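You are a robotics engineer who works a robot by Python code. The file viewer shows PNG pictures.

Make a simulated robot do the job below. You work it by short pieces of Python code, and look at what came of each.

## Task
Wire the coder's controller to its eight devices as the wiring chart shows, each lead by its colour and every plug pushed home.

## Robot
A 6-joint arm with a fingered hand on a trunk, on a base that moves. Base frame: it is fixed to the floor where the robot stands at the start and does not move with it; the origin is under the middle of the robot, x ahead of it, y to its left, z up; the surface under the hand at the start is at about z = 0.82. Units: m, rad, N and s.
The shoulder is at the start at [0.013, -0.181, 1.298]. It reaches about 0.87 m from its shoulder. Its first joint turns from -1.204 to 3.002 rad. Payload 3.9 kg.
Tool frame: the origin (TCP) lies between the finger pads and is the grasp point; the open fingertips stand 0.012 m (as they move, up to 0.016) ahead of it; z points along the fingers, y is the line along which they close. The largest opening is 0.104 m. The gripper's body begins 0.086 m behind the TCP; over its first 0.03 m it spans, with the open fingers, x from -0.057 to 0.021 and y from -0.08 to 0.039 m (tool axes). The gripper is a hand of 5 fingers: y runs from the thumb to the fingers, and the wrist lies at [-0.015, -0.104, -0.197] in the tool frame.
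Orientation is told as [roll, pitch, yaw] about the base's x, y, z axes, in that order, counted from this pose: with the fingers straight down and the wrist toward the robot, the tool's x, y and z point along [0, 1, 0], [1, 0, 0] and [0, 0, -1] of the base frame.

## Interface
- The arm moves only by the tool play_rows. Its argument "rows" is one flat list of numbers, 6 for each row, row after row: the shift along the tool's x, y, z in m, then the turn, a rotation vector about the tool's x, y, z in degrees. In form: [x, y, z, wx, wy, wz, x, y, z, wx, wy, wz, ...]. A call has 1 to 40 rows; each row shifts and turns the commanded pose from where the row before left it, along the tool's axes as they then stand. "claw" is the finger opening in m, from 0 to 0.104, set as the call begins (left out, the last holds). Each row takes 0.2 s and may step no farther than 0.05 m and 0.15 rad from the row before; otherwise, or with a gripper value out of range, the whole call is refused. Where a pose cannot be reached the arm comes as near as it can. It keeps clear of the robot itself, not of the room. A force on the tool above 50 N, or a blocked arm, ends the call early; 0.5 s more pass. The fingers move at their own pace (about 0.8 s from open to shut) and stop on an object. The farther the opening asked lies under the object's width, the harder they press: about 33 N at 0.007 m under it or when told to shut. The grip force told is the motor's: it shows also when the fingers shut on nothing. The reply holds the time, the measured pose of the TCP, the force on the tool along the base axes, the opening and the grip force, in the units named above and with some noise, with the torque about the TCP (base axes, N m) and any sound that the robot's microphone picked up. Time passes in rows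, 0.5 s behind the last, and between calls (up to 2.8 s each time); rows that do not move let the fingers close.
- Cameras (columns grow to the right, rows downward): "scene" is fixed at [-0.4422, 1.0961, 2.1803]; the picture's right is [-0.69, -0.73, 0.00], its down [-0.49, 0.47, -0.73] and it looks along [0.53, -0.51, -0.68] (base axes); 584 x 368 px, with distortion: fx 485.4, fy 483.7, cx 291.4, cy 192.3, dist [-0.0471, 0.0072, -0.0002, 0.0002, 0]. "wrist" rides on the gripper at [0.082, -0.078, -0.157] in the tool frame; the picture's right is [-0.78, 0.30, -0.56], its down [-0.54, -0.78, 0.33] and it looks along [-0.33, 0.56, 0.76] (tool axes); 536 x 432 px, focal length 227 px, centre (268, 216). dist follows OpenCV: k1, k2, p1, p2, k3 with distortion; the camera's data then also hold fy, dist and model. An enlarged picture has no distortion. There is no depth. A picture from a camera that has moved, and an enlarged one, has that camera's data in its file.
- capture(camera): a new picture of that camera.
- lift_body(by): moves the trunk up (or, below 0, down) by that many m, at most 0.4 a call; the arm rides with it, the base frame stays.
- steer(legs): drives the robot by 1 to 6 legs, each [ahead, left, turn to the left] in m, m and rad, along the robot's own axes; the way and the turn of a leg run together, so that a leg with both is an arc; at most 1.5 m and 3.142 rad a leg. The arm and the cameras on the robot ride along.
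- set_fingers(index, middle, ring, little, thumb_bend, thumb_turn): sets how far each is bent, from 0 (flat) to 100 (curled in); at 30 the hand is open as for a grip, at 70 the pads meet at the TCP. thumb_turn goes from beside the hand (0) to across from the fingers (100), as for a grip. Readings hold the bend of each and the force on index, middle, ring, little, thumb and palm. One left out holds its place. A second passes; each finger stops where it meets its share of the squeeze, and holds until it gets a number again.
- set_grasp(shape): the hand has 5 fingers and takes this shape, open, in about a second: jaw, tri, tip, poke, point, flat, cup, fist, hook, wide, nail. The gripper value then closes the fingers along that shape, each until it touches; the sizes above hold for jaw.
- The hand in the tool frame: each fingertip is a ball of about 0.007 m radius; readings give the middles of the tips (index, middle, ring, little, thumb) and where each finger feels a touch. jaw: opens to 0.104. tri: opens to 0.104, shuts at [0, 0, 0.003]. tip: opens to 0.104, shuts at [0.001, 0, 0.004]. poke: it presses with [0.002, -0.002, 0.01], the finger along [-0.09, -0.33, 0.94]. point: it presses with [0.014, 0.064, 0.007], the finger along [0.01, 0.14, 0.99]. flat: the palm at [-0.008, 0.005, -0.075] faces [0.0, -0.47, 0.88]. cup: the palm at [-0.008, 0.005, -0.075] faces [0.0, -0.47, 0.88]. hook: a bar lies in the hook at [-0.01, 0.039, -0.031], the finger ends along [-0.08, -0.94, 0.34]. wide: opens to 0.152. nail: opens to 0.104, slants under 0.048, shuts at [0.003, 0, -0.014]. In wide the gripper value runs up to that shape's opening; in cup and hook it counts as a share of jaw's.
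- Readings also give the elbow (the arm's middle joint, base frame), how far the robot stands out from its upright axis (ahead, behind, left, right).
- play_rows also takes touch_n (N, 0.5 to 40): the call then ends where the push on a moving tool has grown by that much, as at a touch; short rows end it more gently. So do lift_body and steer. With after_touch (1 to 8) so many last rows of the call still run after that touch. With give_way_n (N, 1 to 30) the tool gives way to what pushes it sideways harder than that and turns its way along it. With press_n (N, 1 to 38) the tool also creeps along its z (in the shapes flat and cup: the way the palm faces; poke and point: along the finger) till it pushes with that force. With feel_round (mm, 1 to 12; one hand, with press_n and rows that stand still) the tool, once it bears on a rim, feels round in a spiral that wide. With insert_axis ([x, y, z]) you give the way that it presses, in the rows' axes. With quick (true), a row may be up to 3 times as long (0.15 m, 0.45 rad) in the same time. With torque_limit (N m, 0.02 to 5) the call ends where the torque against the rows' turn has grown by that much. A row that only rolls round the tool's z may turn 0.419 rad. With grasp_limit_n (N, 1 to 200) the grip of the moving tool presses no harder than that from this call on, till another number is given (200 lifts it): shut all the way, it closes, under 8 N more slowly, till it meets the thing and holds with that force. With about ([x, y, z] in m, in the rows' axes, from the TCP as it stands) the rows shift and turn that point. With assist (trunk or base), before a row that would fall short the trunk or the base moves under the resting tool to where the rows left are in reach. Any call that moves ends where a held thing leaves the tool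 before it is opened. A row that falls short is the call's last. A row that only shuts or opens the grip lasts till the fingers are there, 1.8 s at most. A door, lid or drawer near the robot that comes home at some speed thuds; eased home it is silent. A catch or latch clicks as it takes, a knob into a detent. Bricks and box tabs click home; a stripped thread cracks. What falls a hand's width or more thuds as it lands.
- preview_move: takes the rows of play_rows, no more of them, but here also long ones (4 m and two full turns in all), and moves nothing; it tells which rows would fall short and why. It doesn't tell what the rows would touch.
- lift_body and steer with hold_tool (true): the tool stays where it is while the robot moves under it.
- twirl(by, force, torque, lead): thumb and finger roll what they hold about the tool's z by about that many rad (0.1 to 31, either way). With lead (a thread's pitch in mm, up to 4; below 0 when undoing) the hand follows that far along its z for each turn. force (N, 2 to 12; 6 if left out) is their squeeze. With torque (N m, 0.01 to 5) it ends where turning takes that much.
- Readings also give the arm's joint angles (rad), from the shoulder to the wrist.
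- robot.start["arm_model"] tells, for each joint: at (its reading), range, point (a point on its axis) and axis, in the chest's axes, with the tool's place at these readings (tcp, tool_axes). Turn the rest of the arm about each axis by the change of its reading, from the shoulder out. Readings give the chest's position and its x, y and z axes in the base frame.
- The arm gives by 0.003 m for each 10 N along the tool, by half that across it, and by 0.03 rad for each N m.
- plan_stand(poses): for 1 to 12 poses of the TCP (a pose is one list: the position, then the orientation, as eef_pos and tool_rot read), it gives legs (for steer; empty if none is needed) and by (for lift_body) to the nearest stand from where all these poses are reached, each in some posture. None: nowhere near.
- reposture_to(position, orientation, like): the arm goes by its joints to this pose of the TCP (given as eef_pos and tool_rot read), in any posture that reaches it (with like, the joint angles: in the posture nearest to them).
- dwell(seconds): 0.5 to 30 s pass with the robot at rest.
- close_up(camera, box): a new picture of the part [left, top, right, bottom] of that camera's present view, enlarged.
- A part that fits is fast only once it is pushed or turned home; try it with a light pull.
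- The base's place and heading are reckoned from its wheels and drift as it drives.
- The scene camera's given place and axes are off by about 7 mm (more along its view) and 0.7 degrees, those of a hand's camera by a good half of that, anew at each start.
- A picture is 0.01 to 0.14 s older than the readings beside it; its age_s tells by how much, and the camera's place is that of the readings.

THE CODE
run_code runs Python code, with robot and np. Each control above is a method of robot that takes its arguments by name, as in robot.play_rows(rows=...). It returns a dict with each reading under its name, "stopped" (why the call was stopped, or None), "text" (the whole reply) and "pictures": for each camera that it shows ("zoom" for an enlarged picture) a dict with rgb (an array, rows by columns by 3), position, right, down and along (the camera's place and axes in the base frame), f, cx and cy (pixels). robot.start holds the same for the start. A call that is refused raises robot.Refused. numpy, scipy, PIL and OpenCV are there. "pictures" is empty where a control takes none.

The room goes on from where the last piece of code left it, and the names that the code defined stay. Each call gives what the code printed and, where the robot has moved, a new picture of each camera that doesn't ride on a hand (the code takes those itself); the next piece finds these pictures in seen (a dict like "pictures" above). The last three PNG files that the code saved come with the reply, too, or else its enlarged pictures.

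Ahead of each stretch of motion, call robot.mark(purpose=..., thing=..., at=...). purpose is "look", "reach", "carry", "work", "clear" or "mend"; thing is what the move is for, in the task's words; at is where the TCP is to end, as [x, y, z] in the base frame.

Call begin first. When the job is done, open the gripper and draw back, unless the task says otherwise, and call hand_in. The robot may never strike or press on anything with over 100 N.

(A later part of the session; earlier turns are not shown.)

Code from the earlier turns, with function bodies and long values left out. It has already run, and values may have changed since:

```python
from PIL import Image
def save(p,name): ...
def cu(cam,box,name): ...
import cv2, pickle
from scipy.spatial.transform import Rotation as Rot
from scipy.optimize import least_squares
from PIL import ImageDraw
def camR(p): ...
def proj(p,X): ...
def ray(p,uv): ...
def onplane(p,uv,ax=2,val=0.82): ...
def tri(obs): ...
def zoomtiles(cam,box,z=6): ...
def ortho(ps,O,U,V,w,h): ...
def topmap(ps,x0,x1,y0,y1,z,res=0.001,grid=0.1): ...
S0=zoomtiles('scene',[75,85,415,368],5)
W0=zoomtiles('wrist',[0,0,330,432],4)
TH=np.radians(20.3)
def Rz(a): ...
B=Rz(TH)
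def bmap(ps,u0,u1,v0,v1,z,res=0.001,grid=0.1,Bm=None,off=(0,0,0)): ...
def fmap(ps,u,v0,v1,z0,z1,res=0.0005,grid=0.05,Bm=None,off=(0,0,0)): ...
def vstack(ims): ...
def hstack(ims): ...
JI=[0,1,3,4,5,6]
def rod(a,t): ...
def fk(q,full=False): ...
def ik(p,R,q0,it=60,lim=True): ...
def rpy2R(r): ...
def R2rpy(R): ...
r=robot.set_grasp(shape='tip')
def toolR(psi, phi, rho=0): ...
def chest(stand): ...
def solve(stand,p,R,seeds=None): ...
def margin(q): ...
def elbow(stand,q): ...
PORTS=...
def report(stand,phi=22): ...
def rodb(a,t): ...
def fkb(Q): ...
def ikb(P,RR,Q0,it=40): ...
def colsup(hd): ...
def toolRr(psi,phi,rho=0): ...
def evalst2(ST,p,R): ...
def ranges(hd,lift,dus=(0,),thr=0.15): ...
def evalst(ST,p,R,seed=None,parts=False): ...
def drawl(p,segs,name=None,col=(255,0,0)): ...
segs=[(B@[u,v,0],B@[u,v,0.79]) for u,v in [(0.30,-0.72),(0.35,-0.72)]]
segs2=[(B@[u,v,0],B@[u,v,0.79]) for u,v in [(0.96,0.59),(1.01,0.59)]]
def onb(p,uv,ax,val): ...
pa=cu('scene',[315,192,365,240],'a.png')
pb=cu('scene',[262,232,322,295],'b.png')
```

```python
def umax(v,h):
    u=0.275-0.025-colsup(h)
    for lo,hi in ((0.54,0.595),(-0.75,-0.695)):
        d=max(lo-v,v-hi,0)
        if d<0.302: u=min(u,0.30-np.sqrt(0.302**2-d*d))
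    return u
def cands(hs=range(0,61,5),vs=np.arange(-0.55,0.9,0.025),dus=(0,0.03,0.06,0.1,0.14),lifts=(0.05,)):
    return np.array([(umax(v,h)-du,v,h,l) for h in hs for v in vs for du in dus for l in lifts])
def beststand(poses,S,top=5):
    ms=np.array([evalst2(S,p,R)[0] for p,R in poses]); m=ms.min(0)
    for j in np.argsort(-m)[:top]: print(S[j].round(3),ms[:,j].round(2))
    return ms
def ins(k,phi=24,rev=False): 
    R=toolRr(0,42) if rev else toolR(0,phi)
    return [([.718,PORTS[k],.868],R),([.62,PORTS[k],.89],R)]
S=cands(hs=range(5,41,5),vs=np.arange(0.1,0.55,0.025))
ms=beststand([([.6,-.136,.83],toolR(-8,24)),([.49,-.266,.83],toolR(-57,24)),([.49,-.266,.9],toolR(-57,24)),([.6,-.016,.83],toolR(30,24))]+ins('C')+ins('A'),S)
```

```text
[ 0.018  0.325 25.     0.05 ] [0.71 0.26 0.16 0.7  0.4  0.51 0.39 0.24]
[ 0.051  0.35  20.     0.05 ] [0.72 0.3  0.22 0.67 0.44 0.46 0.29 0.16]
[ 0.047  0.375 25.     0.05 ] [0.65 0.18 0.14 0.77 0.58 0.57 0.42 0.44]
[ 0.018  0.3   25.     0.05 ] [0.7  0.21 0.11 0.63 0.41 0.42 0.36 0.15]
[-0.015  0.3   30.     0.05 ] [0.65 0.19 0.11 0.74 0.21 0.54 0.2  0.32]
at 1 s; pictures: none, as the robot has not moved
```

```python
from scipy.spatial.transform import Slerp
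BO=np.zeros(3)
L=r  # placeholder
def upd(r,quiet=False):
    global L
    L=r
    if not quiet:
        p,R=cur(); print('t',r['time_s'],'stop',r['stopped'],'tcp',np.round(p,4),'F',np.round(B.T@r['force'],1),'w',r['gripper_width'],'g',r['grasp_force'],'ff',r['finger forces'][0],r['finger forces'][4],'q',np.round(np.array(r['joint angles'])[JI],2))
        ex=[l for l in r['text'].split('\n') if l.split(':')[0] not in ('time_s','eef_pos','tool_rot','force','ft_torque','gripper_width','grasp_force','shape','bend','finger forces','fingertips','joint angles','elbow','trunk travel left (down, up)','robot x, y, heading','stands out','chest position','chest axes')]
        if ex: print('   ',ex)
    return r
def w2b(p): return (np.asarray(p)-BO)@B
def b2w(p): return np.asarray(p)@B.T+BO
def cur(): return w2b(L['eef_pos']),B.T@rpy2R(L['tool_rot'])
def standnow():
    x,y,h=L['robot x, y, heading']; p=w2b([x,y,0]); return np.array([p[0],p[1],np.degrees(h-np.arctan2(B[1,0],B[0,0])),0.057-L['trunk travel left (down, up)'][1]])
def leg_to(u,v,hd,frm=None):
    s=standnow() if frm is None else frm; th=np.radians(hd-s[2]); d=Rz(-np.radians(s[2]))@[u-s[0],v-s[1],0]
    k=1 if abs(th)<1e-6 else (th/2)/np.sin(th/2); d=k*Rz(-th/2)@d
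    return [float(d[0]),float(d[1]),float(th)]
def tcp_after(u,v,hd):
    s=standnow();p,R=cur(); return Rz(np.radians(hd-s[2]))@(p-[s[0],s[1],0])+[u,v,0]
def mark(purpose,thing,pb): robot.mark(purpose=purpose,thing=thing,at=[float(x) for x in b2w(pb)])
def mkpath(p0,R0_,wps,vmax=0.04,wmax=0.13,smooth=True,nmin=2):
    P=[np.array(p0)]+[np.array(w[0],float) for w in wps]; Rs=[R0_]+[w[1] for w in wps]
    c=[0]
    for i in range(1,len(P)):
        c.append(c[-1]+max(np.linalg.norm(P[i]-P[i-1])/vmax,Rot.from_matrix(Rs[i]@Rs[i-1].T).magnitude()/wmax,1e-3))
    c=np.array(c); n=max(nmin,int(np.ceil(c[-1]+1.5)))
    sp=np.minimum(1,np.minimum(np.arange(n)+0.8,n-np.arange(n)-0.35)/2.0); s=np.cumsum(sp)/sp.sum()*c[-1]
    sl=Slerp(c,Rot.from_matrix(Rs)); P=np.array(P)
    def at(x):
        x=np.clip(x,0,c[-1]); return np.array([np.interp(x,c,P[:,k]) for k in range(3)]),sl(x)
    out=[]
    for x in s:
        h=min(0.8,x,c[-1]-x) if smooth else 0
        a=[at(x+d*h) for d in (-1,0,1)]
        out.append((np.mean([q[0] for q in a],0),Rot.concatenate([q[1] for q in a]).mean().as_matrix()))
    return out
def torows(p,R,path):
    rows=[]
    for pn,Rn in path:
        rows+=list(R.T@(pn-p))+list(np.degrees(Rot.from_matrix(R.T@Rn).as_rotvec())); p,R=pn,Rn
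    return [float(x) for x in rows]
def checkpath(path,q0=None,stand=None,verbose=True):
    q=np.array(L['joint angles'] if q0 is None else q0,float)
    if stand is None: cp=w2b(L['chest position']); cr=B.T@np.array(L['chest axes']).T
    else: cp,cr=chest(stand)
    worst=9;we=0;ez=9;dq=0
    for p,R in path:
        qn,e=ik(cr.T@(p-cp),cr.T@R,q); dq=max(dq,np.abs(qn-q).max()); q=qn; worst=min(worst,margin(q)); we=max(we,e); ez=min(ez,(cr@fk(q,True)[3][2]+cp)[2])
    if verbose: print('path n',len(path),'margin %.2f err %.4f elbow z %.3f maxdq %.2f'%(worst,we,ez,dq),'qend',q[JI].round(2))
    return worst,we,ez,q
def move(wps,vmax=0.04,wmax=0.13,dry=False,still=0,**kw):
    p,R=cur(); path=mkpath(p,R,wps,vmax,wmax); rows=torows(p,R,path)+[0.]*6*still
    mg,we,ez,q=checkpath(path,verbose=dry)
    pv=robot.preview_move(rows=rows)
    if dry: print(pv['text']); return
    if we>0.002 or ez<0.89 or 'short' in pv['text'].replace('no row would fall short','').replace('No row would fall short',''): 
        print('NOT MOVED',mg,we,ez,pv['text']); raise RuntimeError('path')
    return upd(robot.play_rows(rows=rows,**kw))
L=dict(robot.start)
mark('reach','green lead plug',tcp_after(0.03,0.335,22)+[0,0,0.05])
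upd(robot.lift_body(by=0.05))
print(standnow(),leg_to(0.03,0.335,22))
upd(robot.steer(legs=[leg_to(0.03,0.335,22)])); print(standnow())
w1=robot.capture(camera='wrist')['pictures']['wrist']; save(w1,'a.png')
```

```text
t 2.1 stop None tcp [ 0.452 -0.496  1.114] F [-1.3 -0.5  0.3] w 0.1041 g 0.1 ff 0.0 0.0 q [ 0.73  0.22  1.6   0.22 -1.68  0.  ]
[ -0.001  -0.002 -20.3     0.05 ] [0.037253262597678825, 0.3440784140524388, 0.7382742735936013]
t 5.0 stop None tcp [0.698 0.295 1.116] F [ 0.1  0.2 -0.4] w 0.1041 g 0.1 ff 0.0 0.0 q [ 0.74  0.22  1.6   0.22 -1.68  0.  ]
[ 0.028  0.337 23.703  0.05 ]
at 5 s; pictures: scene, a.png
```

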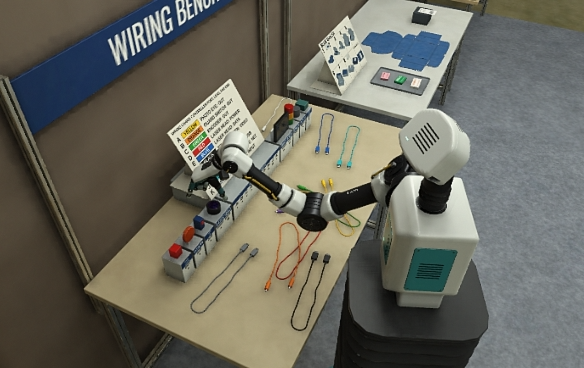

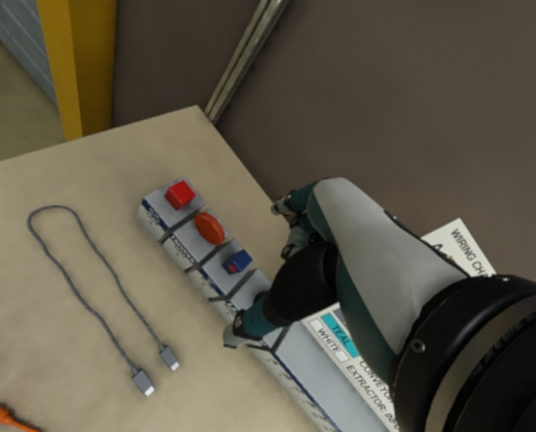

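```python
r=robot.capture(camera='wrist'); print(r.keys()); print([robot.capture(camera='wrist')['pictures']['wrist']['position'] for i in range(3)])
VIEWS=[]
def snap(tag,z=3,box=(0,0,400,432)):
    base=robot.capture(camera='wrist')['pictures']['wrist']
    t=zoomtiles('wrist',box,z)
    v=dict(tag=tag,base=base,tiles=t,L={k:x for k,x in L.items() if k!='pictures'},stand=STAND_ID); VIEWS.append(v); return v
STAND_ID=1
snap('s1_start',4)
wps=[([.56,.10,1.0],toolR(55,18))]
move(wps,dry=True)
mark('reach','green lead plug',[.6,-.136,.83])
```

```text
dict_keys(['stopped', 'text', 'taken', 'pictures'])
[array([0.439, 0.525, 1.272]), array([0.439, 0.525, 1.272]), array([0.439, 0.525, 1.272])]
path n 10 margin 0.34 err 0.0000 elbow z 1.075 maxdq 0.26 qend [-0.4   1.03  2.17  0.24 -1.25  1.77]
every row is in reach
fingertips at the last pose, as now bent (base frame): [[0.546, 0.275, 0.999], [0.48, 0.266, 1.043], [0.472, 0.25, 1.045], [0.468, 0.238, 1.047], [0.431, 0.303, 0.999]]
at 5 s; pictures: scene, 089_zoom.png, 090_zoom.png, 091_zoom.png
```

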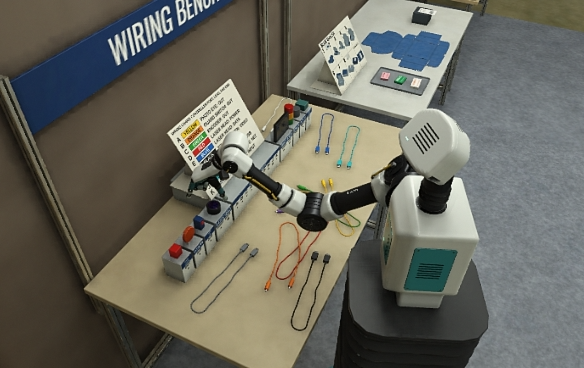

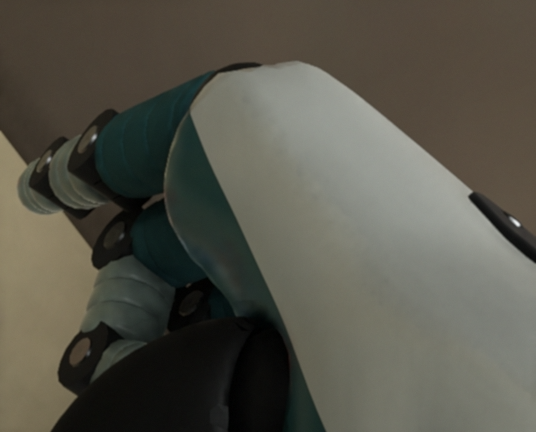

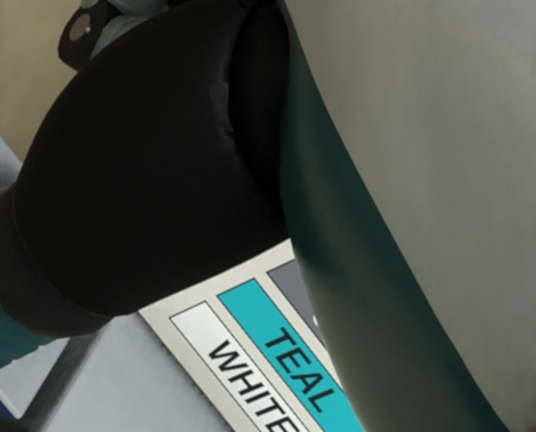

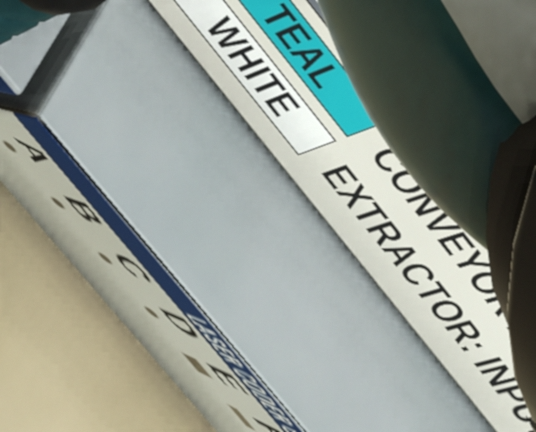

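```python
def move(wps,vmax=0.04,wmax=0.13,dry=False,still=0,**kw):
    p,R=cur(); path=mkpath(p,R,wps,vmax,wmax); rows=torows(p,R,path)+[0.]*6*still
    mg,we,ez,q=checkpath(path,verbose=dry)
    pv=robot.preview_move(rows=rows)
    if dry: print(pv['text']); return
    if we>0.002 or ez<0.885 or 'every row is in reach' not in pv['text']: 
        print('NOT MOVED',mg,we,ez,pv['text']); raise RuntimeError('path')
    r=upd(robot.play_rows(rows=rows,**kw)); pc,Rc=cur()
    print('    miss mm',np.round((pc-wps[-1][0])*1000,1),'deg',np.round(np.degrees(Rot.from_matrix(Rc@wps[-1][1].T).as_rotvec()),2))
    return r
move([([.57,.08,.99],toolR(50,20))],claw=0.06)
v=snap('s1_a',4); save(v['base'],'a.png')
fmap(v['tiles'],0.735,-0.3,0.45,0.8,0.95).save('b.png')
```

```text
t 8.4 stop None tcp [0.568 0.082 0.993] F [-0.6 -0.4  0.4] w 0.0584 g 0.2 ff 0.0 0.0 q [-0.43  1.05  2.13  0.22 -1.22  1.87]
    ["joints allow a turn about the tool's z of: [0.873, 0.0]"]
    miss mm [-2.2  1.9  2.6] deg [0.11 0.13 0.28]
at 8 s; pictures: scene, a.png, b.png
```

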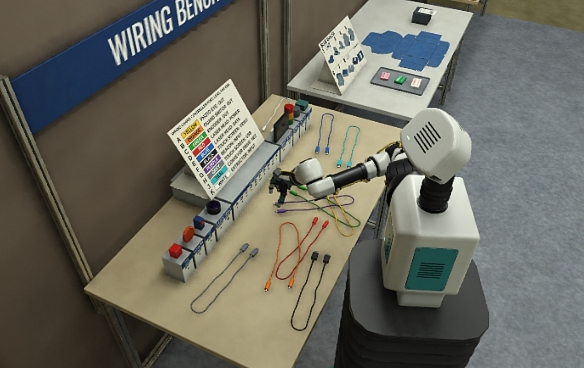

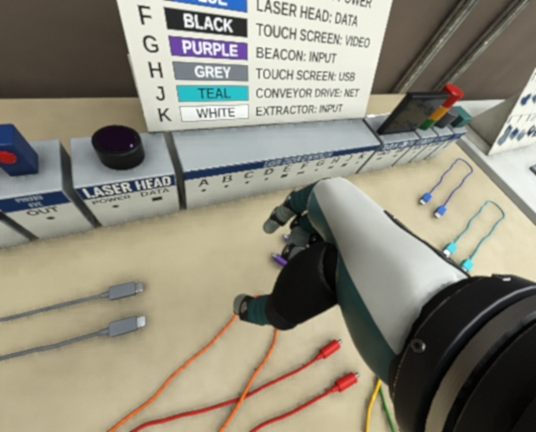

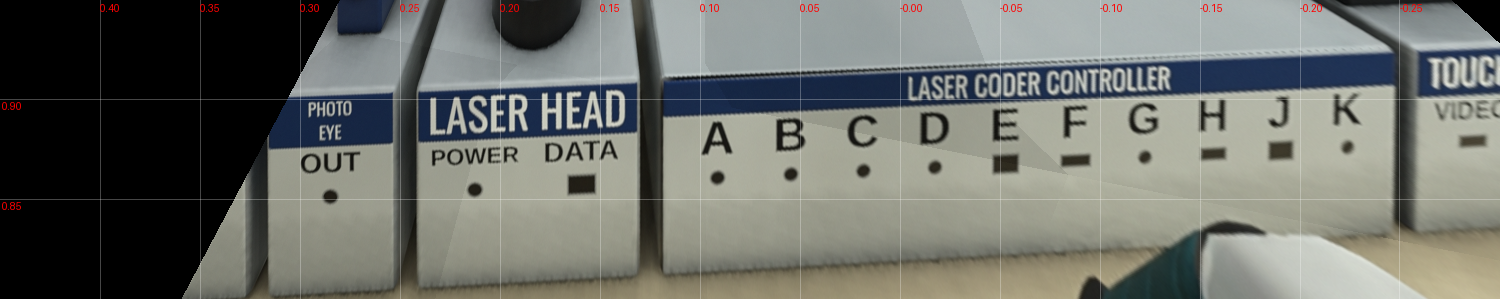

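```python
from scipy import ndimage as ndi
UF=0.735; ZP=0.866; ZT=0.82
HE=np.zeros(6); SE=np.zeros(6)   # corrections in camera frame (rotvec, shift)
def corr(p,E):
    q=dict(p); Rc=camR(p); dR=Rot.from_rotvec(E[:3]).as_matrix(); Rn=dR.T@Rc
    q['position']=np.asarray(p['position'])+Rc.T@E[3:]; q['right'],q['down'],q['along']=Rn; return q
def tobench(p,pose):
    Bm=Rz(pose[2]); q=dict(p); q['position']=(np.asarray(p['position'])-[pose[0],pose[1],0])@Bm
    q['right'],q['down'],q['along']=camR(p)@Bm; return q
POSE={0:np.array([0,0,TH]),1:np.array([0,0,TH]),'scene':np.array([0,0,TH])}
def wt(v,key='tiles'):
    ts=v[key] if key=='tiles' else [v[key]]
    return [tobench(corr(t,HE),POSE[v['stand']]) for t in ts]
def sct(ts): return [tobench(corr(t,SE),POSE['scene']) for t in ts]
I3=np.eye(3)
def FM(ps,v0,v1,z0=0.8,z1=0.95,res=0.0005,grid=0.05,u=None): return fmap(ps,UF if u is None else u,v0,v1,z0,z1,res,grid,Bm=I3)
def TM(ps,u0,u1,v0,v1,z,res=0.001,grid=0.1): return bmap(ps,u0,u1,v0,v1,z,res,grid,Bm=I3)
def camdir(pb,X):
    c=camR(pb)@(np.asarray(X)-pb['position']); return c/np.linalg.norm(c)
v=VIEWS[1]; pb=wt(v,'base')[0]
obs={k:camdir(pb,[0.735,a,b]) for k,a,b in [('photo',.285,.851),('power',.2127,.855),('data',.1593,.8575),('A',.0913,.861),('E',-.053,.868),('K',-.2237,.876),('video',-.286,.879)]}
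def res(x):
    pb=tobench(v['base'],x); return np.concatenate([camdir(pb,[UF,PORTS[k],ZP])-d for k,d in obs.items()])
s=least_squares(res,POSE[1]); print(s.x,np.degrees(s.x[2]),np.abs(s.fun).max()); POSE[1]=s.x
def usepose(k):
    global B,BO
    B=Rz(POSE[k][2]); BO=np.array([POSE[k][0],POSE[k][1],0])
usepose(1); print(standnow(),cur()[0])
FM(wt(v),-0.45,0.35).save('a.png')
TM(wt(v),0.3,0.8,-0.3,0.45,0.826).save('b.png')
```

```text
[ 0.004 -0.011  0.39 ] 22.354418682492952 0.004228406081880798
[ 0.041  0.347 21.649  0.05 ] [0.571 0.073 0.993]
at 8 s; pictures: a.png, b.png
```

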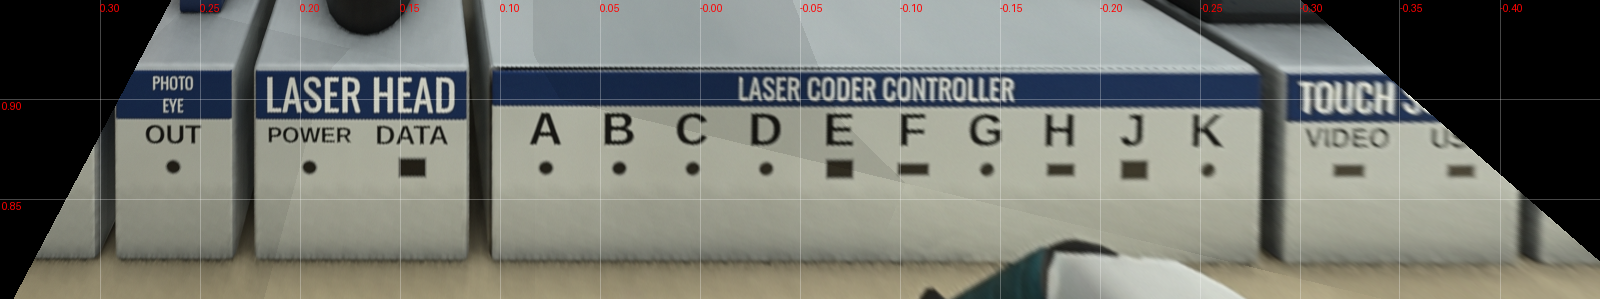

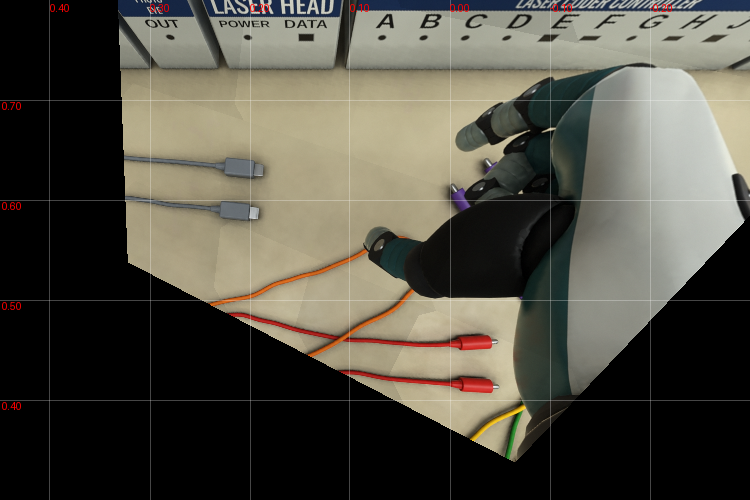

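```python
SZ={k:(0.007,0.007) for k in PORTS}
SZ.update(E=(0.013,0.009),data=(0.013,0.009),F=(0.015,0.005),video=(0.015,0.005),H=(0.013,0.005),usb=(0.013,0.005),J=(0.013,0.009),conv=(0.013,0.009))
PZ={k:ZP for k in PORTS}; PU={k:UF for k in PORTS}
def port(k): return np.array([PU[k],PORTS[k],PZ[k]])
def besttile(ts,X,mar=10):
    bt=None;bm=mar
    for t in ts:
        if ((np.asarray(X)-t['position'])@camR(t)[2]).min()<=0.02: continue
        uv=proj(t,X);H,W=t['rgb'].shape[:2]; m=min(uv[:,0].min(),W-uv[:,0].max(),uv[:,1].min(),H-uv[:,1].max())
        if m>bm: bm=m;bt=t
    return bt
def findports(ts,keys=None,tol=0.006,maxd=0.5,mingraz=0.2,show=None):
    out={};ims=[]
    for k in (PORTS if keys is None else keys):
        c=port(k); d=c-ts[0]['position']; dist=np.linalg.norm(d)
        if dist>maxd or d[0]/dist<mingraz: continue
        hw=0.018;hh=0.013;res=0.0002
        t=besttile(ts,c+np.array([[0,a*0.011,b*0.007] for a in(-1,1) for b in(-1,1)]),0)
        im=ortho([t] if t is not None else ts,c+[0,hw,hh],[0,-res,0],[0,0,-res],181,131)
        g=im.astype(float).mean(2); ok=g>0
        if ok.mean()<0.5: continue
        bg=np.percentile(g[ok],75); best=None
        lab,n=ndi.label((g<0.62*bg)&ok)
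        for i in range(1,n+1):
            m=lab==i; ii,jj=np.nonzero(m); w_=(np.ptp(jj)+1)*res;h_=(np.ptp(ii)+1)*res
            dv=hw-jj.mean()*res;dz=hh-ii.mean()*res
            if abs(w_-SZ[k][0])<0.0025 and abs(h_-SZ[k][1])<0.0025 and np.hypot(dv,dz)<tol and m.sum()*res*res>0.65*w_*h_:
                ring=ndi.binary_dilation(m,iterations=9)&~ndi.binary_dilation(m,iterations=6)
                if (g[ring]<0.62*bg).mean()>0.12: continue
                lo=np.percentile(g[m],30);hi=np.median(g[ring]); md=ndi.binary_dilation(m,iterations=4)
                wgt=np.clip(((hi+lo)/2-g)/(hi-lo)*2.5+0.5,0,1)*md; ii,jj=np.indices(g.shape)
                dv=hw-(wgt*jj).sum()/wgt.sum()*res;dz=hh-(wgt*ii).sum()/wgt.sum()*res
                best=(dv,dz,w_,h_,wgt.sum()*res*res)
        if best:
            out[k]=(camdir(ts[0],c+[0,best[0],best[1]]),best,dist)
            cv2.drawMarker(im,(int(round((hw-best[0])/res)),int(round((hh-best[1])/res))),(255,0,0),cv2.MARKER_CROSS,8)
        cv2.putText(im,k,(2,125),0,0.5,(0,0,255)); ims.append(Image.fromarray(im))
    if show and ims: vstack([hstack(ims[i:i+7]) for i in range(0,len(ims),7)]).save(show)
    return out
def pp(o): print({k:tuple(np.round(np.array(x[1][:4])*1000,1).tolist()) for k,x in o.items()})
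VIEWS[1]['obs']=findports(wt(VIEWS[1]),maxd=0.6); pp(VIEWS[1]['obs'])
move([([.575,-.05,.925],toolR(18,24))],claw=0.036)
v=snap('s1_b',4); v['obs']=findports(wt(v),show='a.png'); pp(v['obs']); save(v['base'],'b.png')
TM(wt(v),0.45,0.75,-0.3,0.1,0.826,res=0.0005,grid=0.05).save('c.png')
```

```text
{'photo': (-0.4, 0.8, 6.8, 6.6), 'power': (-0.5, 0.5, 6.8, 6.6), 'data': (0.1, 0.4, 13.2, 9.2), 'A': (0.3, 0.2, 6.8, 6.4), 'B': (0.1, 0.1, 6.8, 6.4), 'C': (-0.1, -0.1, 6.8, 6.4), 'D': (0.1, -0.2, 6.6, 6.2), 'E': (-0.6, -0.3, 13.0, 9.0), 'F': (-0.4, -0.4, 15.0, 5.4), 'G': (1.7, -0.6, 6.4, 6.2), 'H': (1.9, -0.7, 13.2, 5.6), 'J': (2.1, -0.8, 12.8, 8.8), 'K': (1.2, -0.9, 6.2, 6.0), 'video': (2.8, -1.1, 14.6, 5.2)}
t 10.0 stop None tcp [ 0.575 -0.051  0.922] F [-0.1 -0.5 -0.4] w 0.0349 g 0.1 ff 0.0 0.1 q [-0.42  0.93  1.82  0.07 -1.22  2.23]
    ["joints allow a turn about the tool's z of: [1.396, -0.873]"]
    miss mm [-0.1 -0.6 -3.1] deg [-0.13 -0.17 -0.09]
{'A': (-2.4, 2.7, 6.6, 6.4), 'B': (-2.1, 2.8, 6.8, 6.6), 'C': (-1.8, 2.9, 6.6, 6.6), 'D': (-1.0, 3.0, 6.8, 6.6), 'E': (-1.3, 3.2, 13.0, 9.0), 'F': (-0.5, 3.3, 15.2, 5.6), 'G': (2.3, 3.4, 6.6, 6.4), 'H': (3.0, 3.5, 13.0, 5.6), 'J': (3.8, 3.6, 12.8, 9.0), 'K': (3.7, 3.8, 6.2, 6.2)}
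at 10 s; pictures: scene, a.png, b.png, c.png
```

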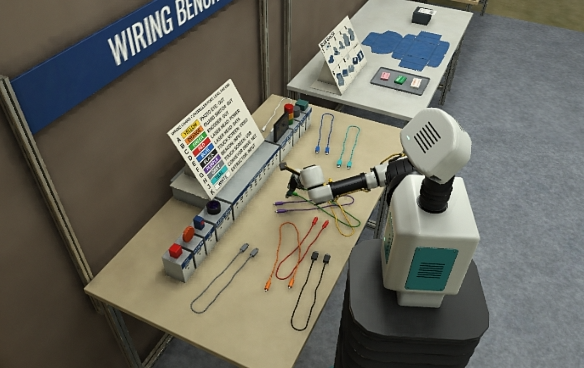

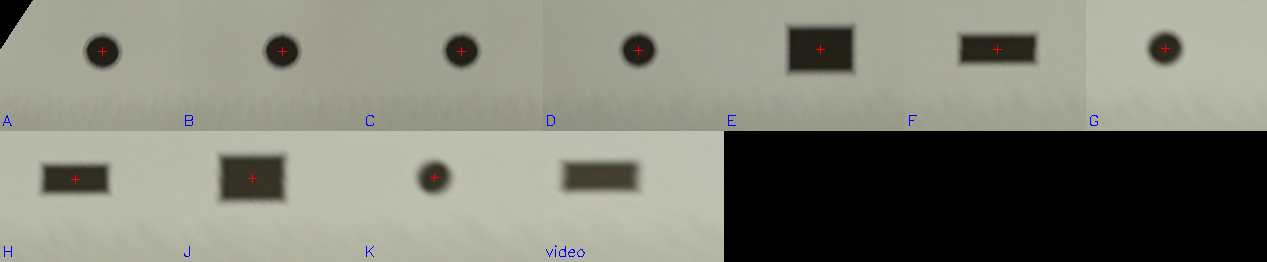

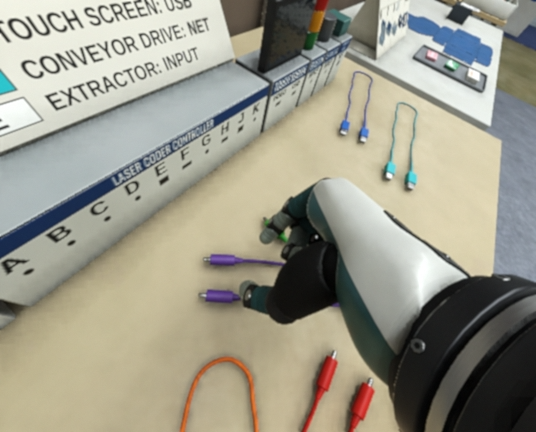

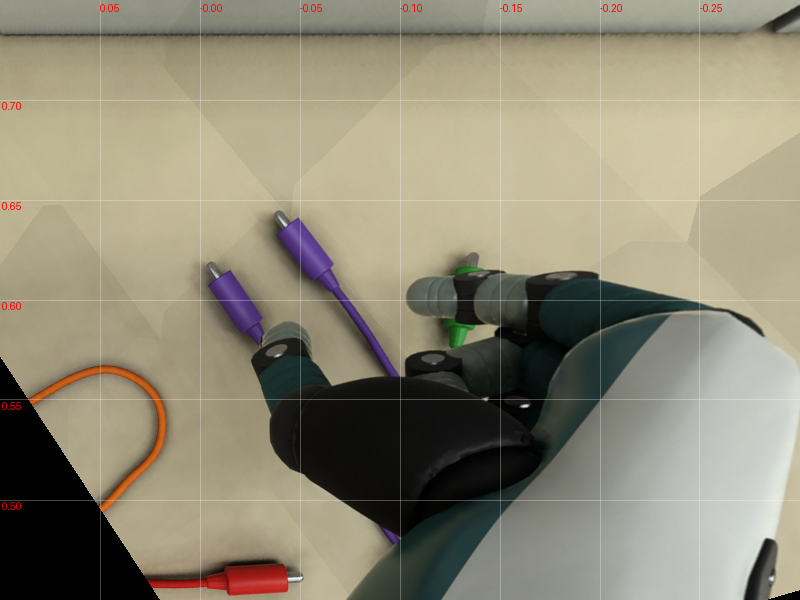

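```python
move([([.578,-.130,.868],toolR(-8,24))])
v=snap('s1_c',5); v['obs']=findports(wt(v),tol=0.009); pp(v['obs']); save(v['base'],'b.png')
TM(wt(v),0.54,0.67,-0.22,0.02,0.826,res=0.0002,grid=0.02).save('c.png')
print(L['fingertips'])
```

```text
t 12.2 stop None tcp [ 0.58  -0.131  0.869] F [ 0.   0.9 -0.3] w 0.0349 g 0.1 ff 0.0 0.0 q [-0.15  0.75  1.42 -0.01 -1.32  2.33]
    ["joints allow a turn about the tool's z of: [1.222, -1.222]"]
    miss mm [ 2.  -1.1  1. ] deg [ 0.12  0.03 -0.1 ]
{'E': (-5.8, 3.2, 12.8, 8.8), 'F': (-4.6, 3.4, 15.0, 5.8), 'G': (-1.5, 3.6, 6.8, 6.6), 'H': (-0.4, 3.8, 13.0, 5.8), 'J': (0.7, 4.0, 12.8, 8.8), 'K': (0.9, 4.3, 6.6, 6.4), 'video': (4.5, 4.7, 15.0, 5.6), 'usb': (5.0, 4.9, 12.8, 5.6), 'beacon': (6.1, 5.4, 5.8, 6.2)}
[[-0.0001, 0.0253, 0.004], [-0.0085, -0.0038, -0.0465], [-0.0249, -0.0074, -0.0544], [-0.0371, -0.0079, -0.0617], [-0.001, -0.0261, 0.0028]]
at 12 s; pictures: scene, b.png, c.png
```

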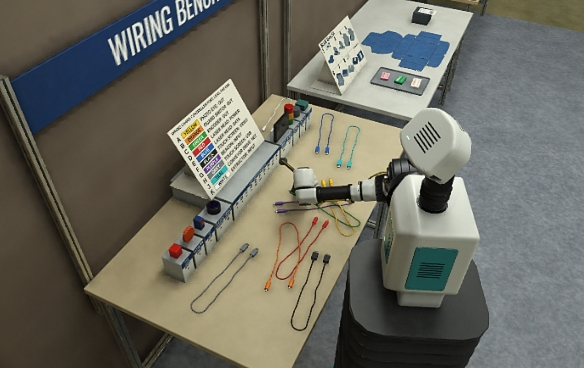

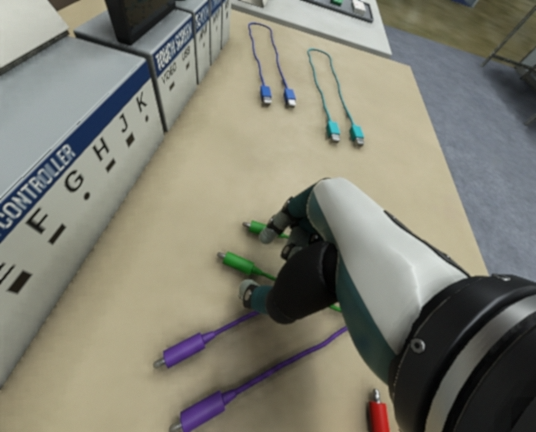

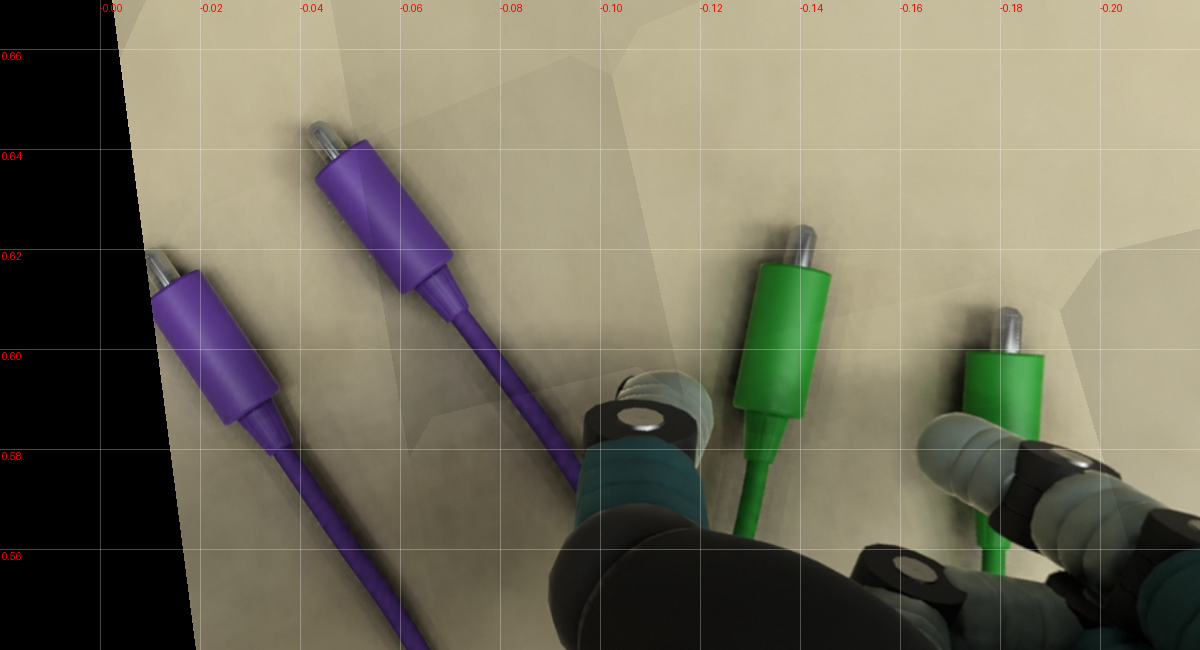

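```python
DIM={c:dict(kind='round',w=0.013,h=0.013,Lb=0.029,tw=0.0046,th=0.0046,Lt=0.009) for c in ('green','yellow','purple','red','orange','white')}
DIM['blue']=dict(kind='box',w=0.018,h=0.014,Lb=0.029,tw=0.0115,th=0.008,Lt=0.013)
DIM['teal']=dict(DIM['blue'])
DIM['grey']=dict(kind='box',w=0.018,h=0.010,Lb=0.028,tw=0.012,th=0.0045,Lt=0.011)
DIM['black']=dict(kind='box',w=0.021,h=0.011,Lb=0.028,tw=0.014,th=0.0045,Lt=0.008)
def sect(kind,w,h,rr=0.0015):
    if kind=='round':
        a=np.linspace(0,2*np.pi,48,endpoint=False); return np.c_[np.cos(a)*w/2,np.sin(a)*h/2]
    o=[]
    for k,(sy,sz) in enumerate([(1,1),(-1,1),(-1,-1),(1,-1)]):
        for a in np.linspace(0,np.pi/2,5)+k*np.pi/2: o.append([sy*(w/2-rr)+rr*np.cos(a),sz*(h/2-rr)+rr*np.sin(a)])
    return np.array(o)
def bodypts(D):
    e=0.0003 if D['kind']=='round' else 0.001
    s=sect(D['kind'],D['w'],D['h']); s2=sect(D['kind'],D['w']-2*e,D['h']-2*e)
    return np.vstack([np.c_[np.full(len(q),x),q] for x,q in ((0,s2),(-e,s),(-D['Lb']+e,s),(-D['Lb'],s2))])
def tippts(D):
    s=sect(D['kind'],D['tw'],D['th'],0.0005); s2=s*(0.35 if D['kind']=='round' else 0.92)
    return np.vstack([np.c_[np.full(len(q),x),q] for x,q in ((0,s),(D['Lt']-(0.002 if D['kind']=='round' else 0.0007),s),(D['Lt'],s2))])
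def reliefpts(D):
    return np.vstack([np.c_[np.full(48,x),sect('round',d,d)] for x,d in ((-D['Lb'],0.0085),(-D['Lb']-0.012,0.006))])
def plugR(psi,pitch=0,roll=0): return Rot.from_euler('ZYX',[psi,-pitch,roll],degrees=True).as_matrix()
def hullpx(t,X):
    uv=proj(t,X); return cv2.convexHull(uv.astype(np.float32))[:,0].astype(float)
def chroma(a):
    a=a.astype(float)+10; return np.stack([np.log(a[...,0]/a[...,1]),np.log(a[...,2]/a[...,1])],-1)
def edges(t,X,others,srch,cpl=None,n=120,masks=()):
    h=hullpx(t,X); hh=np.vstack([h,h[:1]]); seg=np.linalg.norm(np.diff(hh,axis=0),axis=1); c=np.r_[0,np.cumsum(seg)]
    s=np.linspace(0,c[-1],n,endpoint=False); f=lambda s:np.c_[np.interp(s%c[-1],c,hh[:,0]),np.interp(s%c[-1],c,hh[:,1])]
    P=f(s); T=f(s+1.5)-f(s-1.5); N=np.c_[T[:,1],-T[:,0]]; N/=np.linalg.norm(N,axis=1)[:,None]
    if np.mean(np.sum(N*(P-h.mean(0)),1))<0: N=-N
    img=cv2.GaussianBlur(t['rgb'],(0,0),0.8).astype(np.float32)
    if cpl is None:
        m=np.zeros(img.shape[:2],np.uint8); cv2.fillConvexPoly(m,np.int32(h.mean(0)+(h-h.mean(0))*0.4),1); cpl=np.median(chroma(img[m>0]),0)
    ds=np.arange(-srch-4,srch+4.01,0.5); G=P[:,None]+ds[None,:,None]*N[:,None]
    pr=cv2.remap(img,G[...,0].astype(np.float32),G[...,1].astype(np.float32),cv2.INTER_LINEAR); ch=chroma(pr)
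    ctab=np.array([0.08,-0.24]); dv=cpl-ctab; sc=((ch-ctab)@dv)/(dv@dv); sc=np.clip(sc,0,0.75)/0.75
    gr=np.linalg.norm(pr[:,4:]-pr[:,:-4],axis=2)[:,6:-6]
    inn=sc[:,:-16];out=sc[:,16:]; q=np.clip(inn-out,0,1)*gr
    j=q.argmax(1); ii=np.arange(n); good=((inn-out)[ii,j]>0.45)&(j>0)&(j<q.shape[1]-1)
    jj=np.clip(j,1,q.shape[1]-2); a,b_,c_=q[ii,jj-1],q[ii,jj],q[ii,jj+1]; off=0.5*(a-c_)/np.minimum(a-2*b_+c_,-1e-6)
    E=P+(ds[8:-8][jj]+0.5*np.clip(off,-1,1))[:,None]*N
    H,W=img.shape[:2]; good&=(E[:,0]>4)&(E[:,1]>4)&(E[:,0]<W-5)&(E[:,1]<H-5)
    for O in list(others)+list(masks):
        ho=(hullpx(t,O)).astype(np.float32); good&=np.array([cv2.pointPolygonTest(ho,(float(x),float(y)),True)<-2 for x,y in P+N*1.0])
    return E[good],N[good],cpl
def fitplug(t,col,posefn,x0,sig=None,srch=(0.004,0.002,0.001,0.0006),cpl=None,D=None,dimfn=None,masks=()):
    D=DIM[col] if D is None else D; x=np.array(x0,float)
    def pts(x,fn):
        o,R=posefn(x); return fn(D if dimfn is None else dimfn(x))@R.T+o
    pxm=t['f']/np.linalg.norm(posefn(x)[0]-t['position'])
    for s in srch:
        E,N,cpl=edges(t,pts(x,bodypts),[pts(x,tippts),pts(x,reliefpts)],max(2.,round(s*pxm)),cpl,masks=masks)
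        if len(E)<10: return x,dict(n=len(E),rms=9,E=E,cpl=cpl)
        def res(x):
            r=((proj(t,pts(x,bodypts))@N.T).max(0)-(E*N).sum(1))/pxm/0.0002
            return r if sig is None else np.r_[r,(x-x0)/np.array(sig)*2]
        so=least_squares(res,x,loss='soft_l1' if s>0.0015 else 'cauchy',x_scale='jac'); x=so.x
    r=so.fun[:len(E)]
    return x,dict(n=len(E),rms=float(np.sqrt(np.mean(np.minimum(r*r,9)))*0.2),E=E,cpl=cpl,mean=float(np.median(r)*0.2))
def overlay(t,col,o,R,info=None,D=None,size=360,pad=0.03,ctr=None):
    D=DIM[col] if D is None else D
    c=proj(t,o+R@[-0.01,0,0] if ctr is None else ctr); hw=pad*t['f']/np.linalg.norm(o-t['position']); k=size/(2*hw)
    Mx=np.array([[k,0,size/2-k*c[0]],[0,k,size/2-k*c[1]]]); im=cv2.warpAffine(t['rgb'],Mx,(size,size),flags=cv2.INTER_CUBIC)
    for fn in (bodypts,tippts):
        h=hullpx(t,fn(D)@R.T+o)*k+Mx[:,2]; cv2.polylines(im,[np.int32(np.round(h*16))],True,(255,0,255) if col not in('purple','red') else (0,255,255),1,cv2.LINE_AA,4)
    if info is not None:
        for e in info['E']*k+Mx[:,2]: cv2.circle(im,(int(round(e[0])),int(round(e[1]))),1,(255,255,255),-1)
    return Image.fromarray(im)
def ontable(col,z=None):
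    return lambda x:(np.array([x[0],x[1],(ZT if z is None else z)+DIM[col]['h']/2]),plugR(x[2]))
def tilefor(ts,o,R,col):
    return besttile(ts,np.vstack([bodypts(DIM[col])[::6],tippts(DIM[col])[::6]])@R.T+o,-25)
PLG=dict(G1=['green',.616,-.139,-10],G2=['green',.599,-.181,-2],Pa=['purple',.638,-.048,36],Pb=['purple',.613,-.015,32],R1=['red',.461,-.043,-88],R2=['red',.416,-.043,-90],
 Gy1=['grey',.632,.198,-94],Gy2=['grey',.588,.203,-94],B1=['blue',.621,-.428,107],B2=['blue',.578,-.442,105],T1=['teal',.498,-.384,101],T2=['teal',.454,-.392,100])
ims=[]
for vi,names in [(3,['G1','Pa','Pb']),(2,['Pa','Pb','R1','R2']),(1,['R1','R2','Gy1','Gy2']),(0,['Gy1','Gy2'])]:
    v=VIEWS[vi]; ts=wt(v); v.setdefault('pobs',{})
    for nm in names:
        col=PLG[nm][0]; fn=ontable(col); t=tilefor(ts,*fn(PLG[nm][1:]),col)
        if t is None: print(vi,nm,'none'); continue
        x,info=fitplug(t,col,fn,PLG[nm][1:],srch=(0.006,0.004,0.002,0.001,0.0007)); o,R=fn(x)
        print(vi,nm,x.round(4),info['n'],round(info['rms'],2),round(info.get('mean',0),2),info['cpl']); ims.append(overlay(t,col,o,R,info,size=300))
        v['pobs'][nm]=camdir(t,o+R@[-0.0145,0,0])
vstack([hstack(ims[i:i+5]) for i in range(0,len(ims),5)]).save('a.png')
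```

```text
3 G1 [  0.616  -0.139 -11.227] 90 0.19 -0.02 [-0.777 -0.72 ]
3 Pa none
3 Pb [ 0.613 -0.014 34.362] 88 0.19 -0.01 [0.27  0.597]
2 Pa [ 0.637 -0.043 36.567] 95 0.12 -0.02 [0.344 0.693]
2 Pb [ 0.611 -0.009 34.   ] 91 0.15 -0.02 [0.365 0.744]
2 R1 [  0.462  -0.042 -85.902] 63 0.2 -0.06 [ 1.279 -0.078]
2 R2 [  0.419  -0.043 -89.127] 42 0.32 -0.06 [ 1.211 -0.07 ]
1 R1 [  0.459  -0.038 -86.025] 86 0.29 0.01 [ 1.466 -0.147]
1 R2 [  0.415  -0.039 -92.579] 94 0.18 -0.02 [ 1.343 -0.092]
1 Gy1 [  0.632   0.197 -94.014] 57 0.4 0.37 [-0.052  0.041]
1 Gy2 [  0.589   0.201 -93.953] 48 0.39 0.31 [-0.052  0.041]
0 Gy1 [  0.63    0.198 -94.019] 60 0.38 0.07 [-0.052  0.033]
0 Gy2 [  0.586   0.203 -93.603] 38 0.38 -0.02 [-0.05   0.031]
at 12 s; pictures: a.png
```

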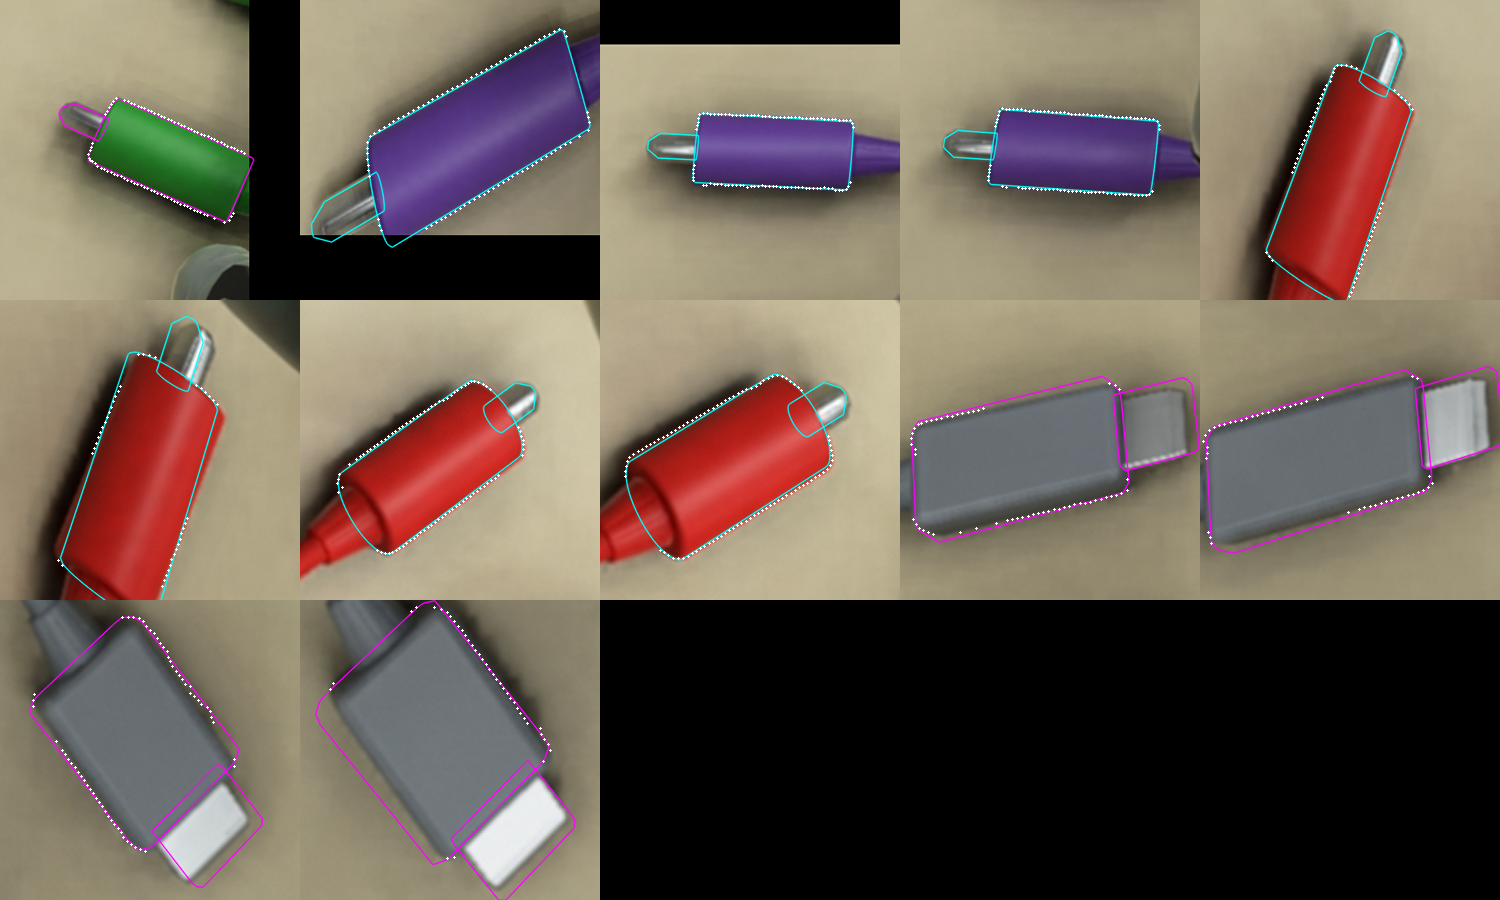

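```python
def virt(ts,X,half=0.04,size=480):
    o=ts[0]['position']; d=np.asarray(X)-o; dist=np.linalg.norm(d); a=d/dist; Rc=camR(ts[0]); r=np.cross(Rc[1],a); r/=np.linalg.norm(r); dn=np.cross(a,r)
    s=2*half/size; c=(size-1)/2
    return dict(position=o,right=r,down=dn,along=a,f=dist/s,cx=c,cy=c,rgb=ortho(ts,X-r*s*c-dn*s*c,r*s,dn*s,size,size))
import inspect
def edges(t,X,others,srch,cpl=None,n=120,masks=()):
    h=hullpx(t,X); hh=np.vstack([h,h[:1]]); seg=np.linalg.norm(np.diff(hh,axis=0),axis=1); c=np.r_[0,np.cumsum(seg)]
    s=np.linspace(0,c[-1],n,endpoint=False); f=lambda s:np.c_[np.interp(s%c[-1],c,hh[:,0]),np.interp(s%c[-1],c,hh[:,1])]
    P=f(s); T=f(s+1.5)-f(s-1.5); N=np.c_[T[:,1],-T[:,0]]; N/=np.linalg.norm(N,axis=1)[:,None]
    if np.mean(np.sum(N*(P-h.mean(0)),1))<0: N=-N
    img=cv2.GaussianBlur(t['rgb'],(0,0),0.8).astype(np.float32)
    if cpl is None:
        m=np.zeros(img.shape[:2],np.uint8); cv2.fillConvexPoly(m,np.int32(h.mean(0)+(h-h.mean(0))*0.4),1); cpl=np.median(chroma(img[m>0]),0)
    ds=np.arange(-srch-6,srch+6.01,0.5); G=P[:,None]+ds[None,:,None]*N[:,None]
    pr=cv2.remap(img,G[...,0].astype(np.float32),G[...,1].astype(np.float32),cv2.INTER_LINEAR); ch=chroma(pr)
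    ctab=np.array([0.08,-0.24]); dv=cpl-ctab; nv=np.linalg.norm(dv); top=min(0.75*nv,0.6); sc=np.clip(((ch-ctab)@dv)/nv,0,top)/top
    gr=np.linalg.norm(pr[:,4:]-pr[:,:-4],axis=2)[:,10:-10]
    inn=sc[:,:-24];out=sc[:,24:]; q=np.clip(inn-out,0,1)*gr
    j=q.argmax(1); ii=np.arange(n); good=((inn-out)[ii,j]>0.4)&(j>0)&(j<q.shape[1]-1)&(pr[ii,j+24].sum(1)>0)
    jj=np.clip(j,1,q.shape[1]-2); a,b_,c_=q[ii,jj-1],q[ii,jj],q[ii,jj+1]; off=0.5*(a-c_)/np.minimum(a-2*b_+c_,-1e-6)
    E=P+(ds[12:-12][jj]+0.5*np.clip(off,-1,1))[:,None]*N
    H,W=img.shape[:2]; good&=(E[:,0]>4)&(E[:,1]>4)&(E[:,0]<W-5)&(E[:,1]<H-5)
    for O in list(others)+list(masks):
        ho=(hullpx(t,O)).astype(np.float32); good&=np.array([cv2.pointPolygonTest(ho,(float(x),float(y)),True)<-2 for x,y in P+N*1.0])
    return E[good],N[good],cpl
DIM['grey'].update(w=0.017,h=0.009,Lb=0.028,tw=0.011,th=0.0036,Lt=0.009)
V0=dict(tag='start',base=robot.start['pictures']['wrist'],tiles=W0,stand=0,pobs={})
# rough pose for the start stand
pb=wt(V0,'base')[0]
obs={k:camdir(pb,[0.744,a,b]) for k,a,b in [('J',-.207,.851),('K',-.246,.8515),('video',-.3195,.853),('usb',-.3775,.8537),('beacon',-.451,.855),('extr',-.5225,.856),('conv',-.593,.857)]}
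s=least_squares(lambda x:np.concatenate([camdir(tobench(V0['base'],x),port(k))-d for k,d in obs.items()]),POSE[0]); POSE[0]=s.x; print(s.x)
V0['obs']=findports(wt(V0),maxd=0.7); pp(V0['obs'])
VIEWS[0]['obs']=findports(wt(VIEWS[0]),tol=0.012,mingraz=0.1); pp(VIEWS[0]['obs'])
SOBS=findports(sct(S0),maxd=5,tol=0.012); pp(SOBS)
ims=[]
def fitobs(v,names,ts,srch=(0.008,0.004,0.002,0.001,0.0007),half=0.04):
    for nm in names:
        col=PLG[nm][0]; fn=ontable(col); o,R=fn(PLG[nm][1:]); t=virt(ts,o+R@[-0.012,0,0],half)
        x,info=fitplug(t,col,fn,PLG[nm][1:],srch=srch); o,R=fn(x)
        print(v['tag'],nm,x.round(4),info['n'],round(info['rms'],2),round(info.get('mean',0),2)); ims.append(overlay(t,col,o,R,info,size=200))
        v['pobs'][nm]=camdir(ts[0],o+R@[-0.0145,0,0])
for v,names in [(VIEWS[3],['G1','Pa','Pb','B1','T1']),(VIEWS[2],['Pa','Pb','R1','R2','B1','T1']),(VIEWS[1],['R1','R2','Gy1','Gy2']),(VIEWS[0],['Gy1','Gy2']),(V0,['B1','B2','T1','T2'])]:
    v['pobs']={}; fitobs(v,names,wt(v))
VS=dict(tag='scene',pobs={}); fitobs(VS,list(PLG),sct(S0),srch=(0.012,0.008,0.004,0.002,0.001),half=0.06)
vstack([hstack(ims[i:i+7]) for i in range(0,len(ims),7)]).save('a.png')
```

```text
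[-0.005 -0.008  0.368]
{'J': (0.9, 0.3, 13.2, 9.4), 'K': (-0.1, 0.4, 6.8, 6.6), 'video': (1.5, 0.6, 15.6, 5.8), 'usb': (0.6, 0.7, 13.6, 5.8), 'beacon': (0.1, 0.8, 6.8, 6.6), 'extr': (-0.2, 1.1, 6.6, 6.4), 'conv': (-1.5, 1.2, 13.2, 9.2)}
{'guard': (-0.2, -5.8, 6.4, 5.8), 'enc': (-0.7, -6.1, 6.4, 5.8), 'photo': (-1.1, -6.1, 6.4, 5.6), 'power': (-2.6, -6.5, 6.2, 5.4), 'A': (-3.5, -6.7, 6.0, 5.2)}
{'guard': (6.4, 8.6, 7.0, 6.8), 'enc': (7.0, 9.3, 7.0, 6.8)}
s1_c G1 [ 0.616 -0.138 -9.047] 100 0.18 -0.02
s1_c Pa [ 0.638 -0.048 37.634] 100 0.06 -0.0
s1_c Pb [ 0.613 -0.014 34.509] 90 0.11 -0.0
s1_c B1 [  0.623  -0.427 107.232] 45 0.12 -0.01
s1_c T1 [  0.502  -0.379 101.549] 44 0.15 0.02
s1_b Pa [ 0.637 -0.044 35.672] 97 0.16 -0.02
s1_b Pb [ 0.612 -0.01  31.178] 77 0.32 0.01
s1_b R1 [  0.462  -0.042 -86.321] 98 0.14 -0.03
s1_b R2 [  0.418  -0.043 -94.036] 94 0.2 -0.03
s1_b B1 [  0.622  -0.423 107.036] 41 0.26 0.0
s1_b T1 [  0.5    -0.375 101.383] 50 0.19 0.04
s1_a R1 [  0.459  -0.038 -85.58 ] 98 0.13 -0.01
s1_a R2 [  0.414  -0.039 -95.075] 99 0.13 -0.03
s1_a Gy1 [  0.631   0.197 -95.773] 88 0.18 -0.01
s1_a Gy2 [  0.589   0.202 -94.463] 90 0.25 0.03
s1_start Gy1 [  0.629   0.197 -94.076] 84 0.29 0.15
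s1_start Gy2 [  0.586   0.202 -94.051] 76 0.31 0.2
start B1 [  0.62   -0.429 106.956] 51 0.17 0.03
start B2 [  0.578  -0.442 105.015] 35 0.32 0.08
start T1 [  0.497  -0.382 101.484] 48 0.22 -0.0
start T2 [  0.453  -0.392 100.658] 47 0.28 0.06
scene G1 [  0.619  -0.137 -15.333] 82 0.35 -0.05
scene G2 [ 0.602 -0.178 -3.985] 93 0.22 -0.02
scene Pa [ 0.641 -0.042 34.198] 96 0.23 -0.04
scene Pb [ 0.613 -0.008 34.486] 96 0.25 0.0
scene R1 [  0.46   -0.042 -85.709] 94 0.29 -0.04
scene R2 [  0.414  -0.043 -93.469] 92 0.31 -0.07
scene Gy1 [  0.636   0.2   -91.345] 83 0.22 0.0
scene Gy2 [  0.59    0.204 -99.066] 67 0.35 0.02
scene B1 [  0.628  -0.428 107.311] 70 0.33 0.09
scene B2 [  0.587  -0.441 105.172] 59 0.43 0.42
scene T1 [  0.503  -0.38  101.123] 83 0.49 0.58
scene T2 [  0.461  -0.388 100.577] 65 0.34 0.07
at 12 s; pictures: a.png
```

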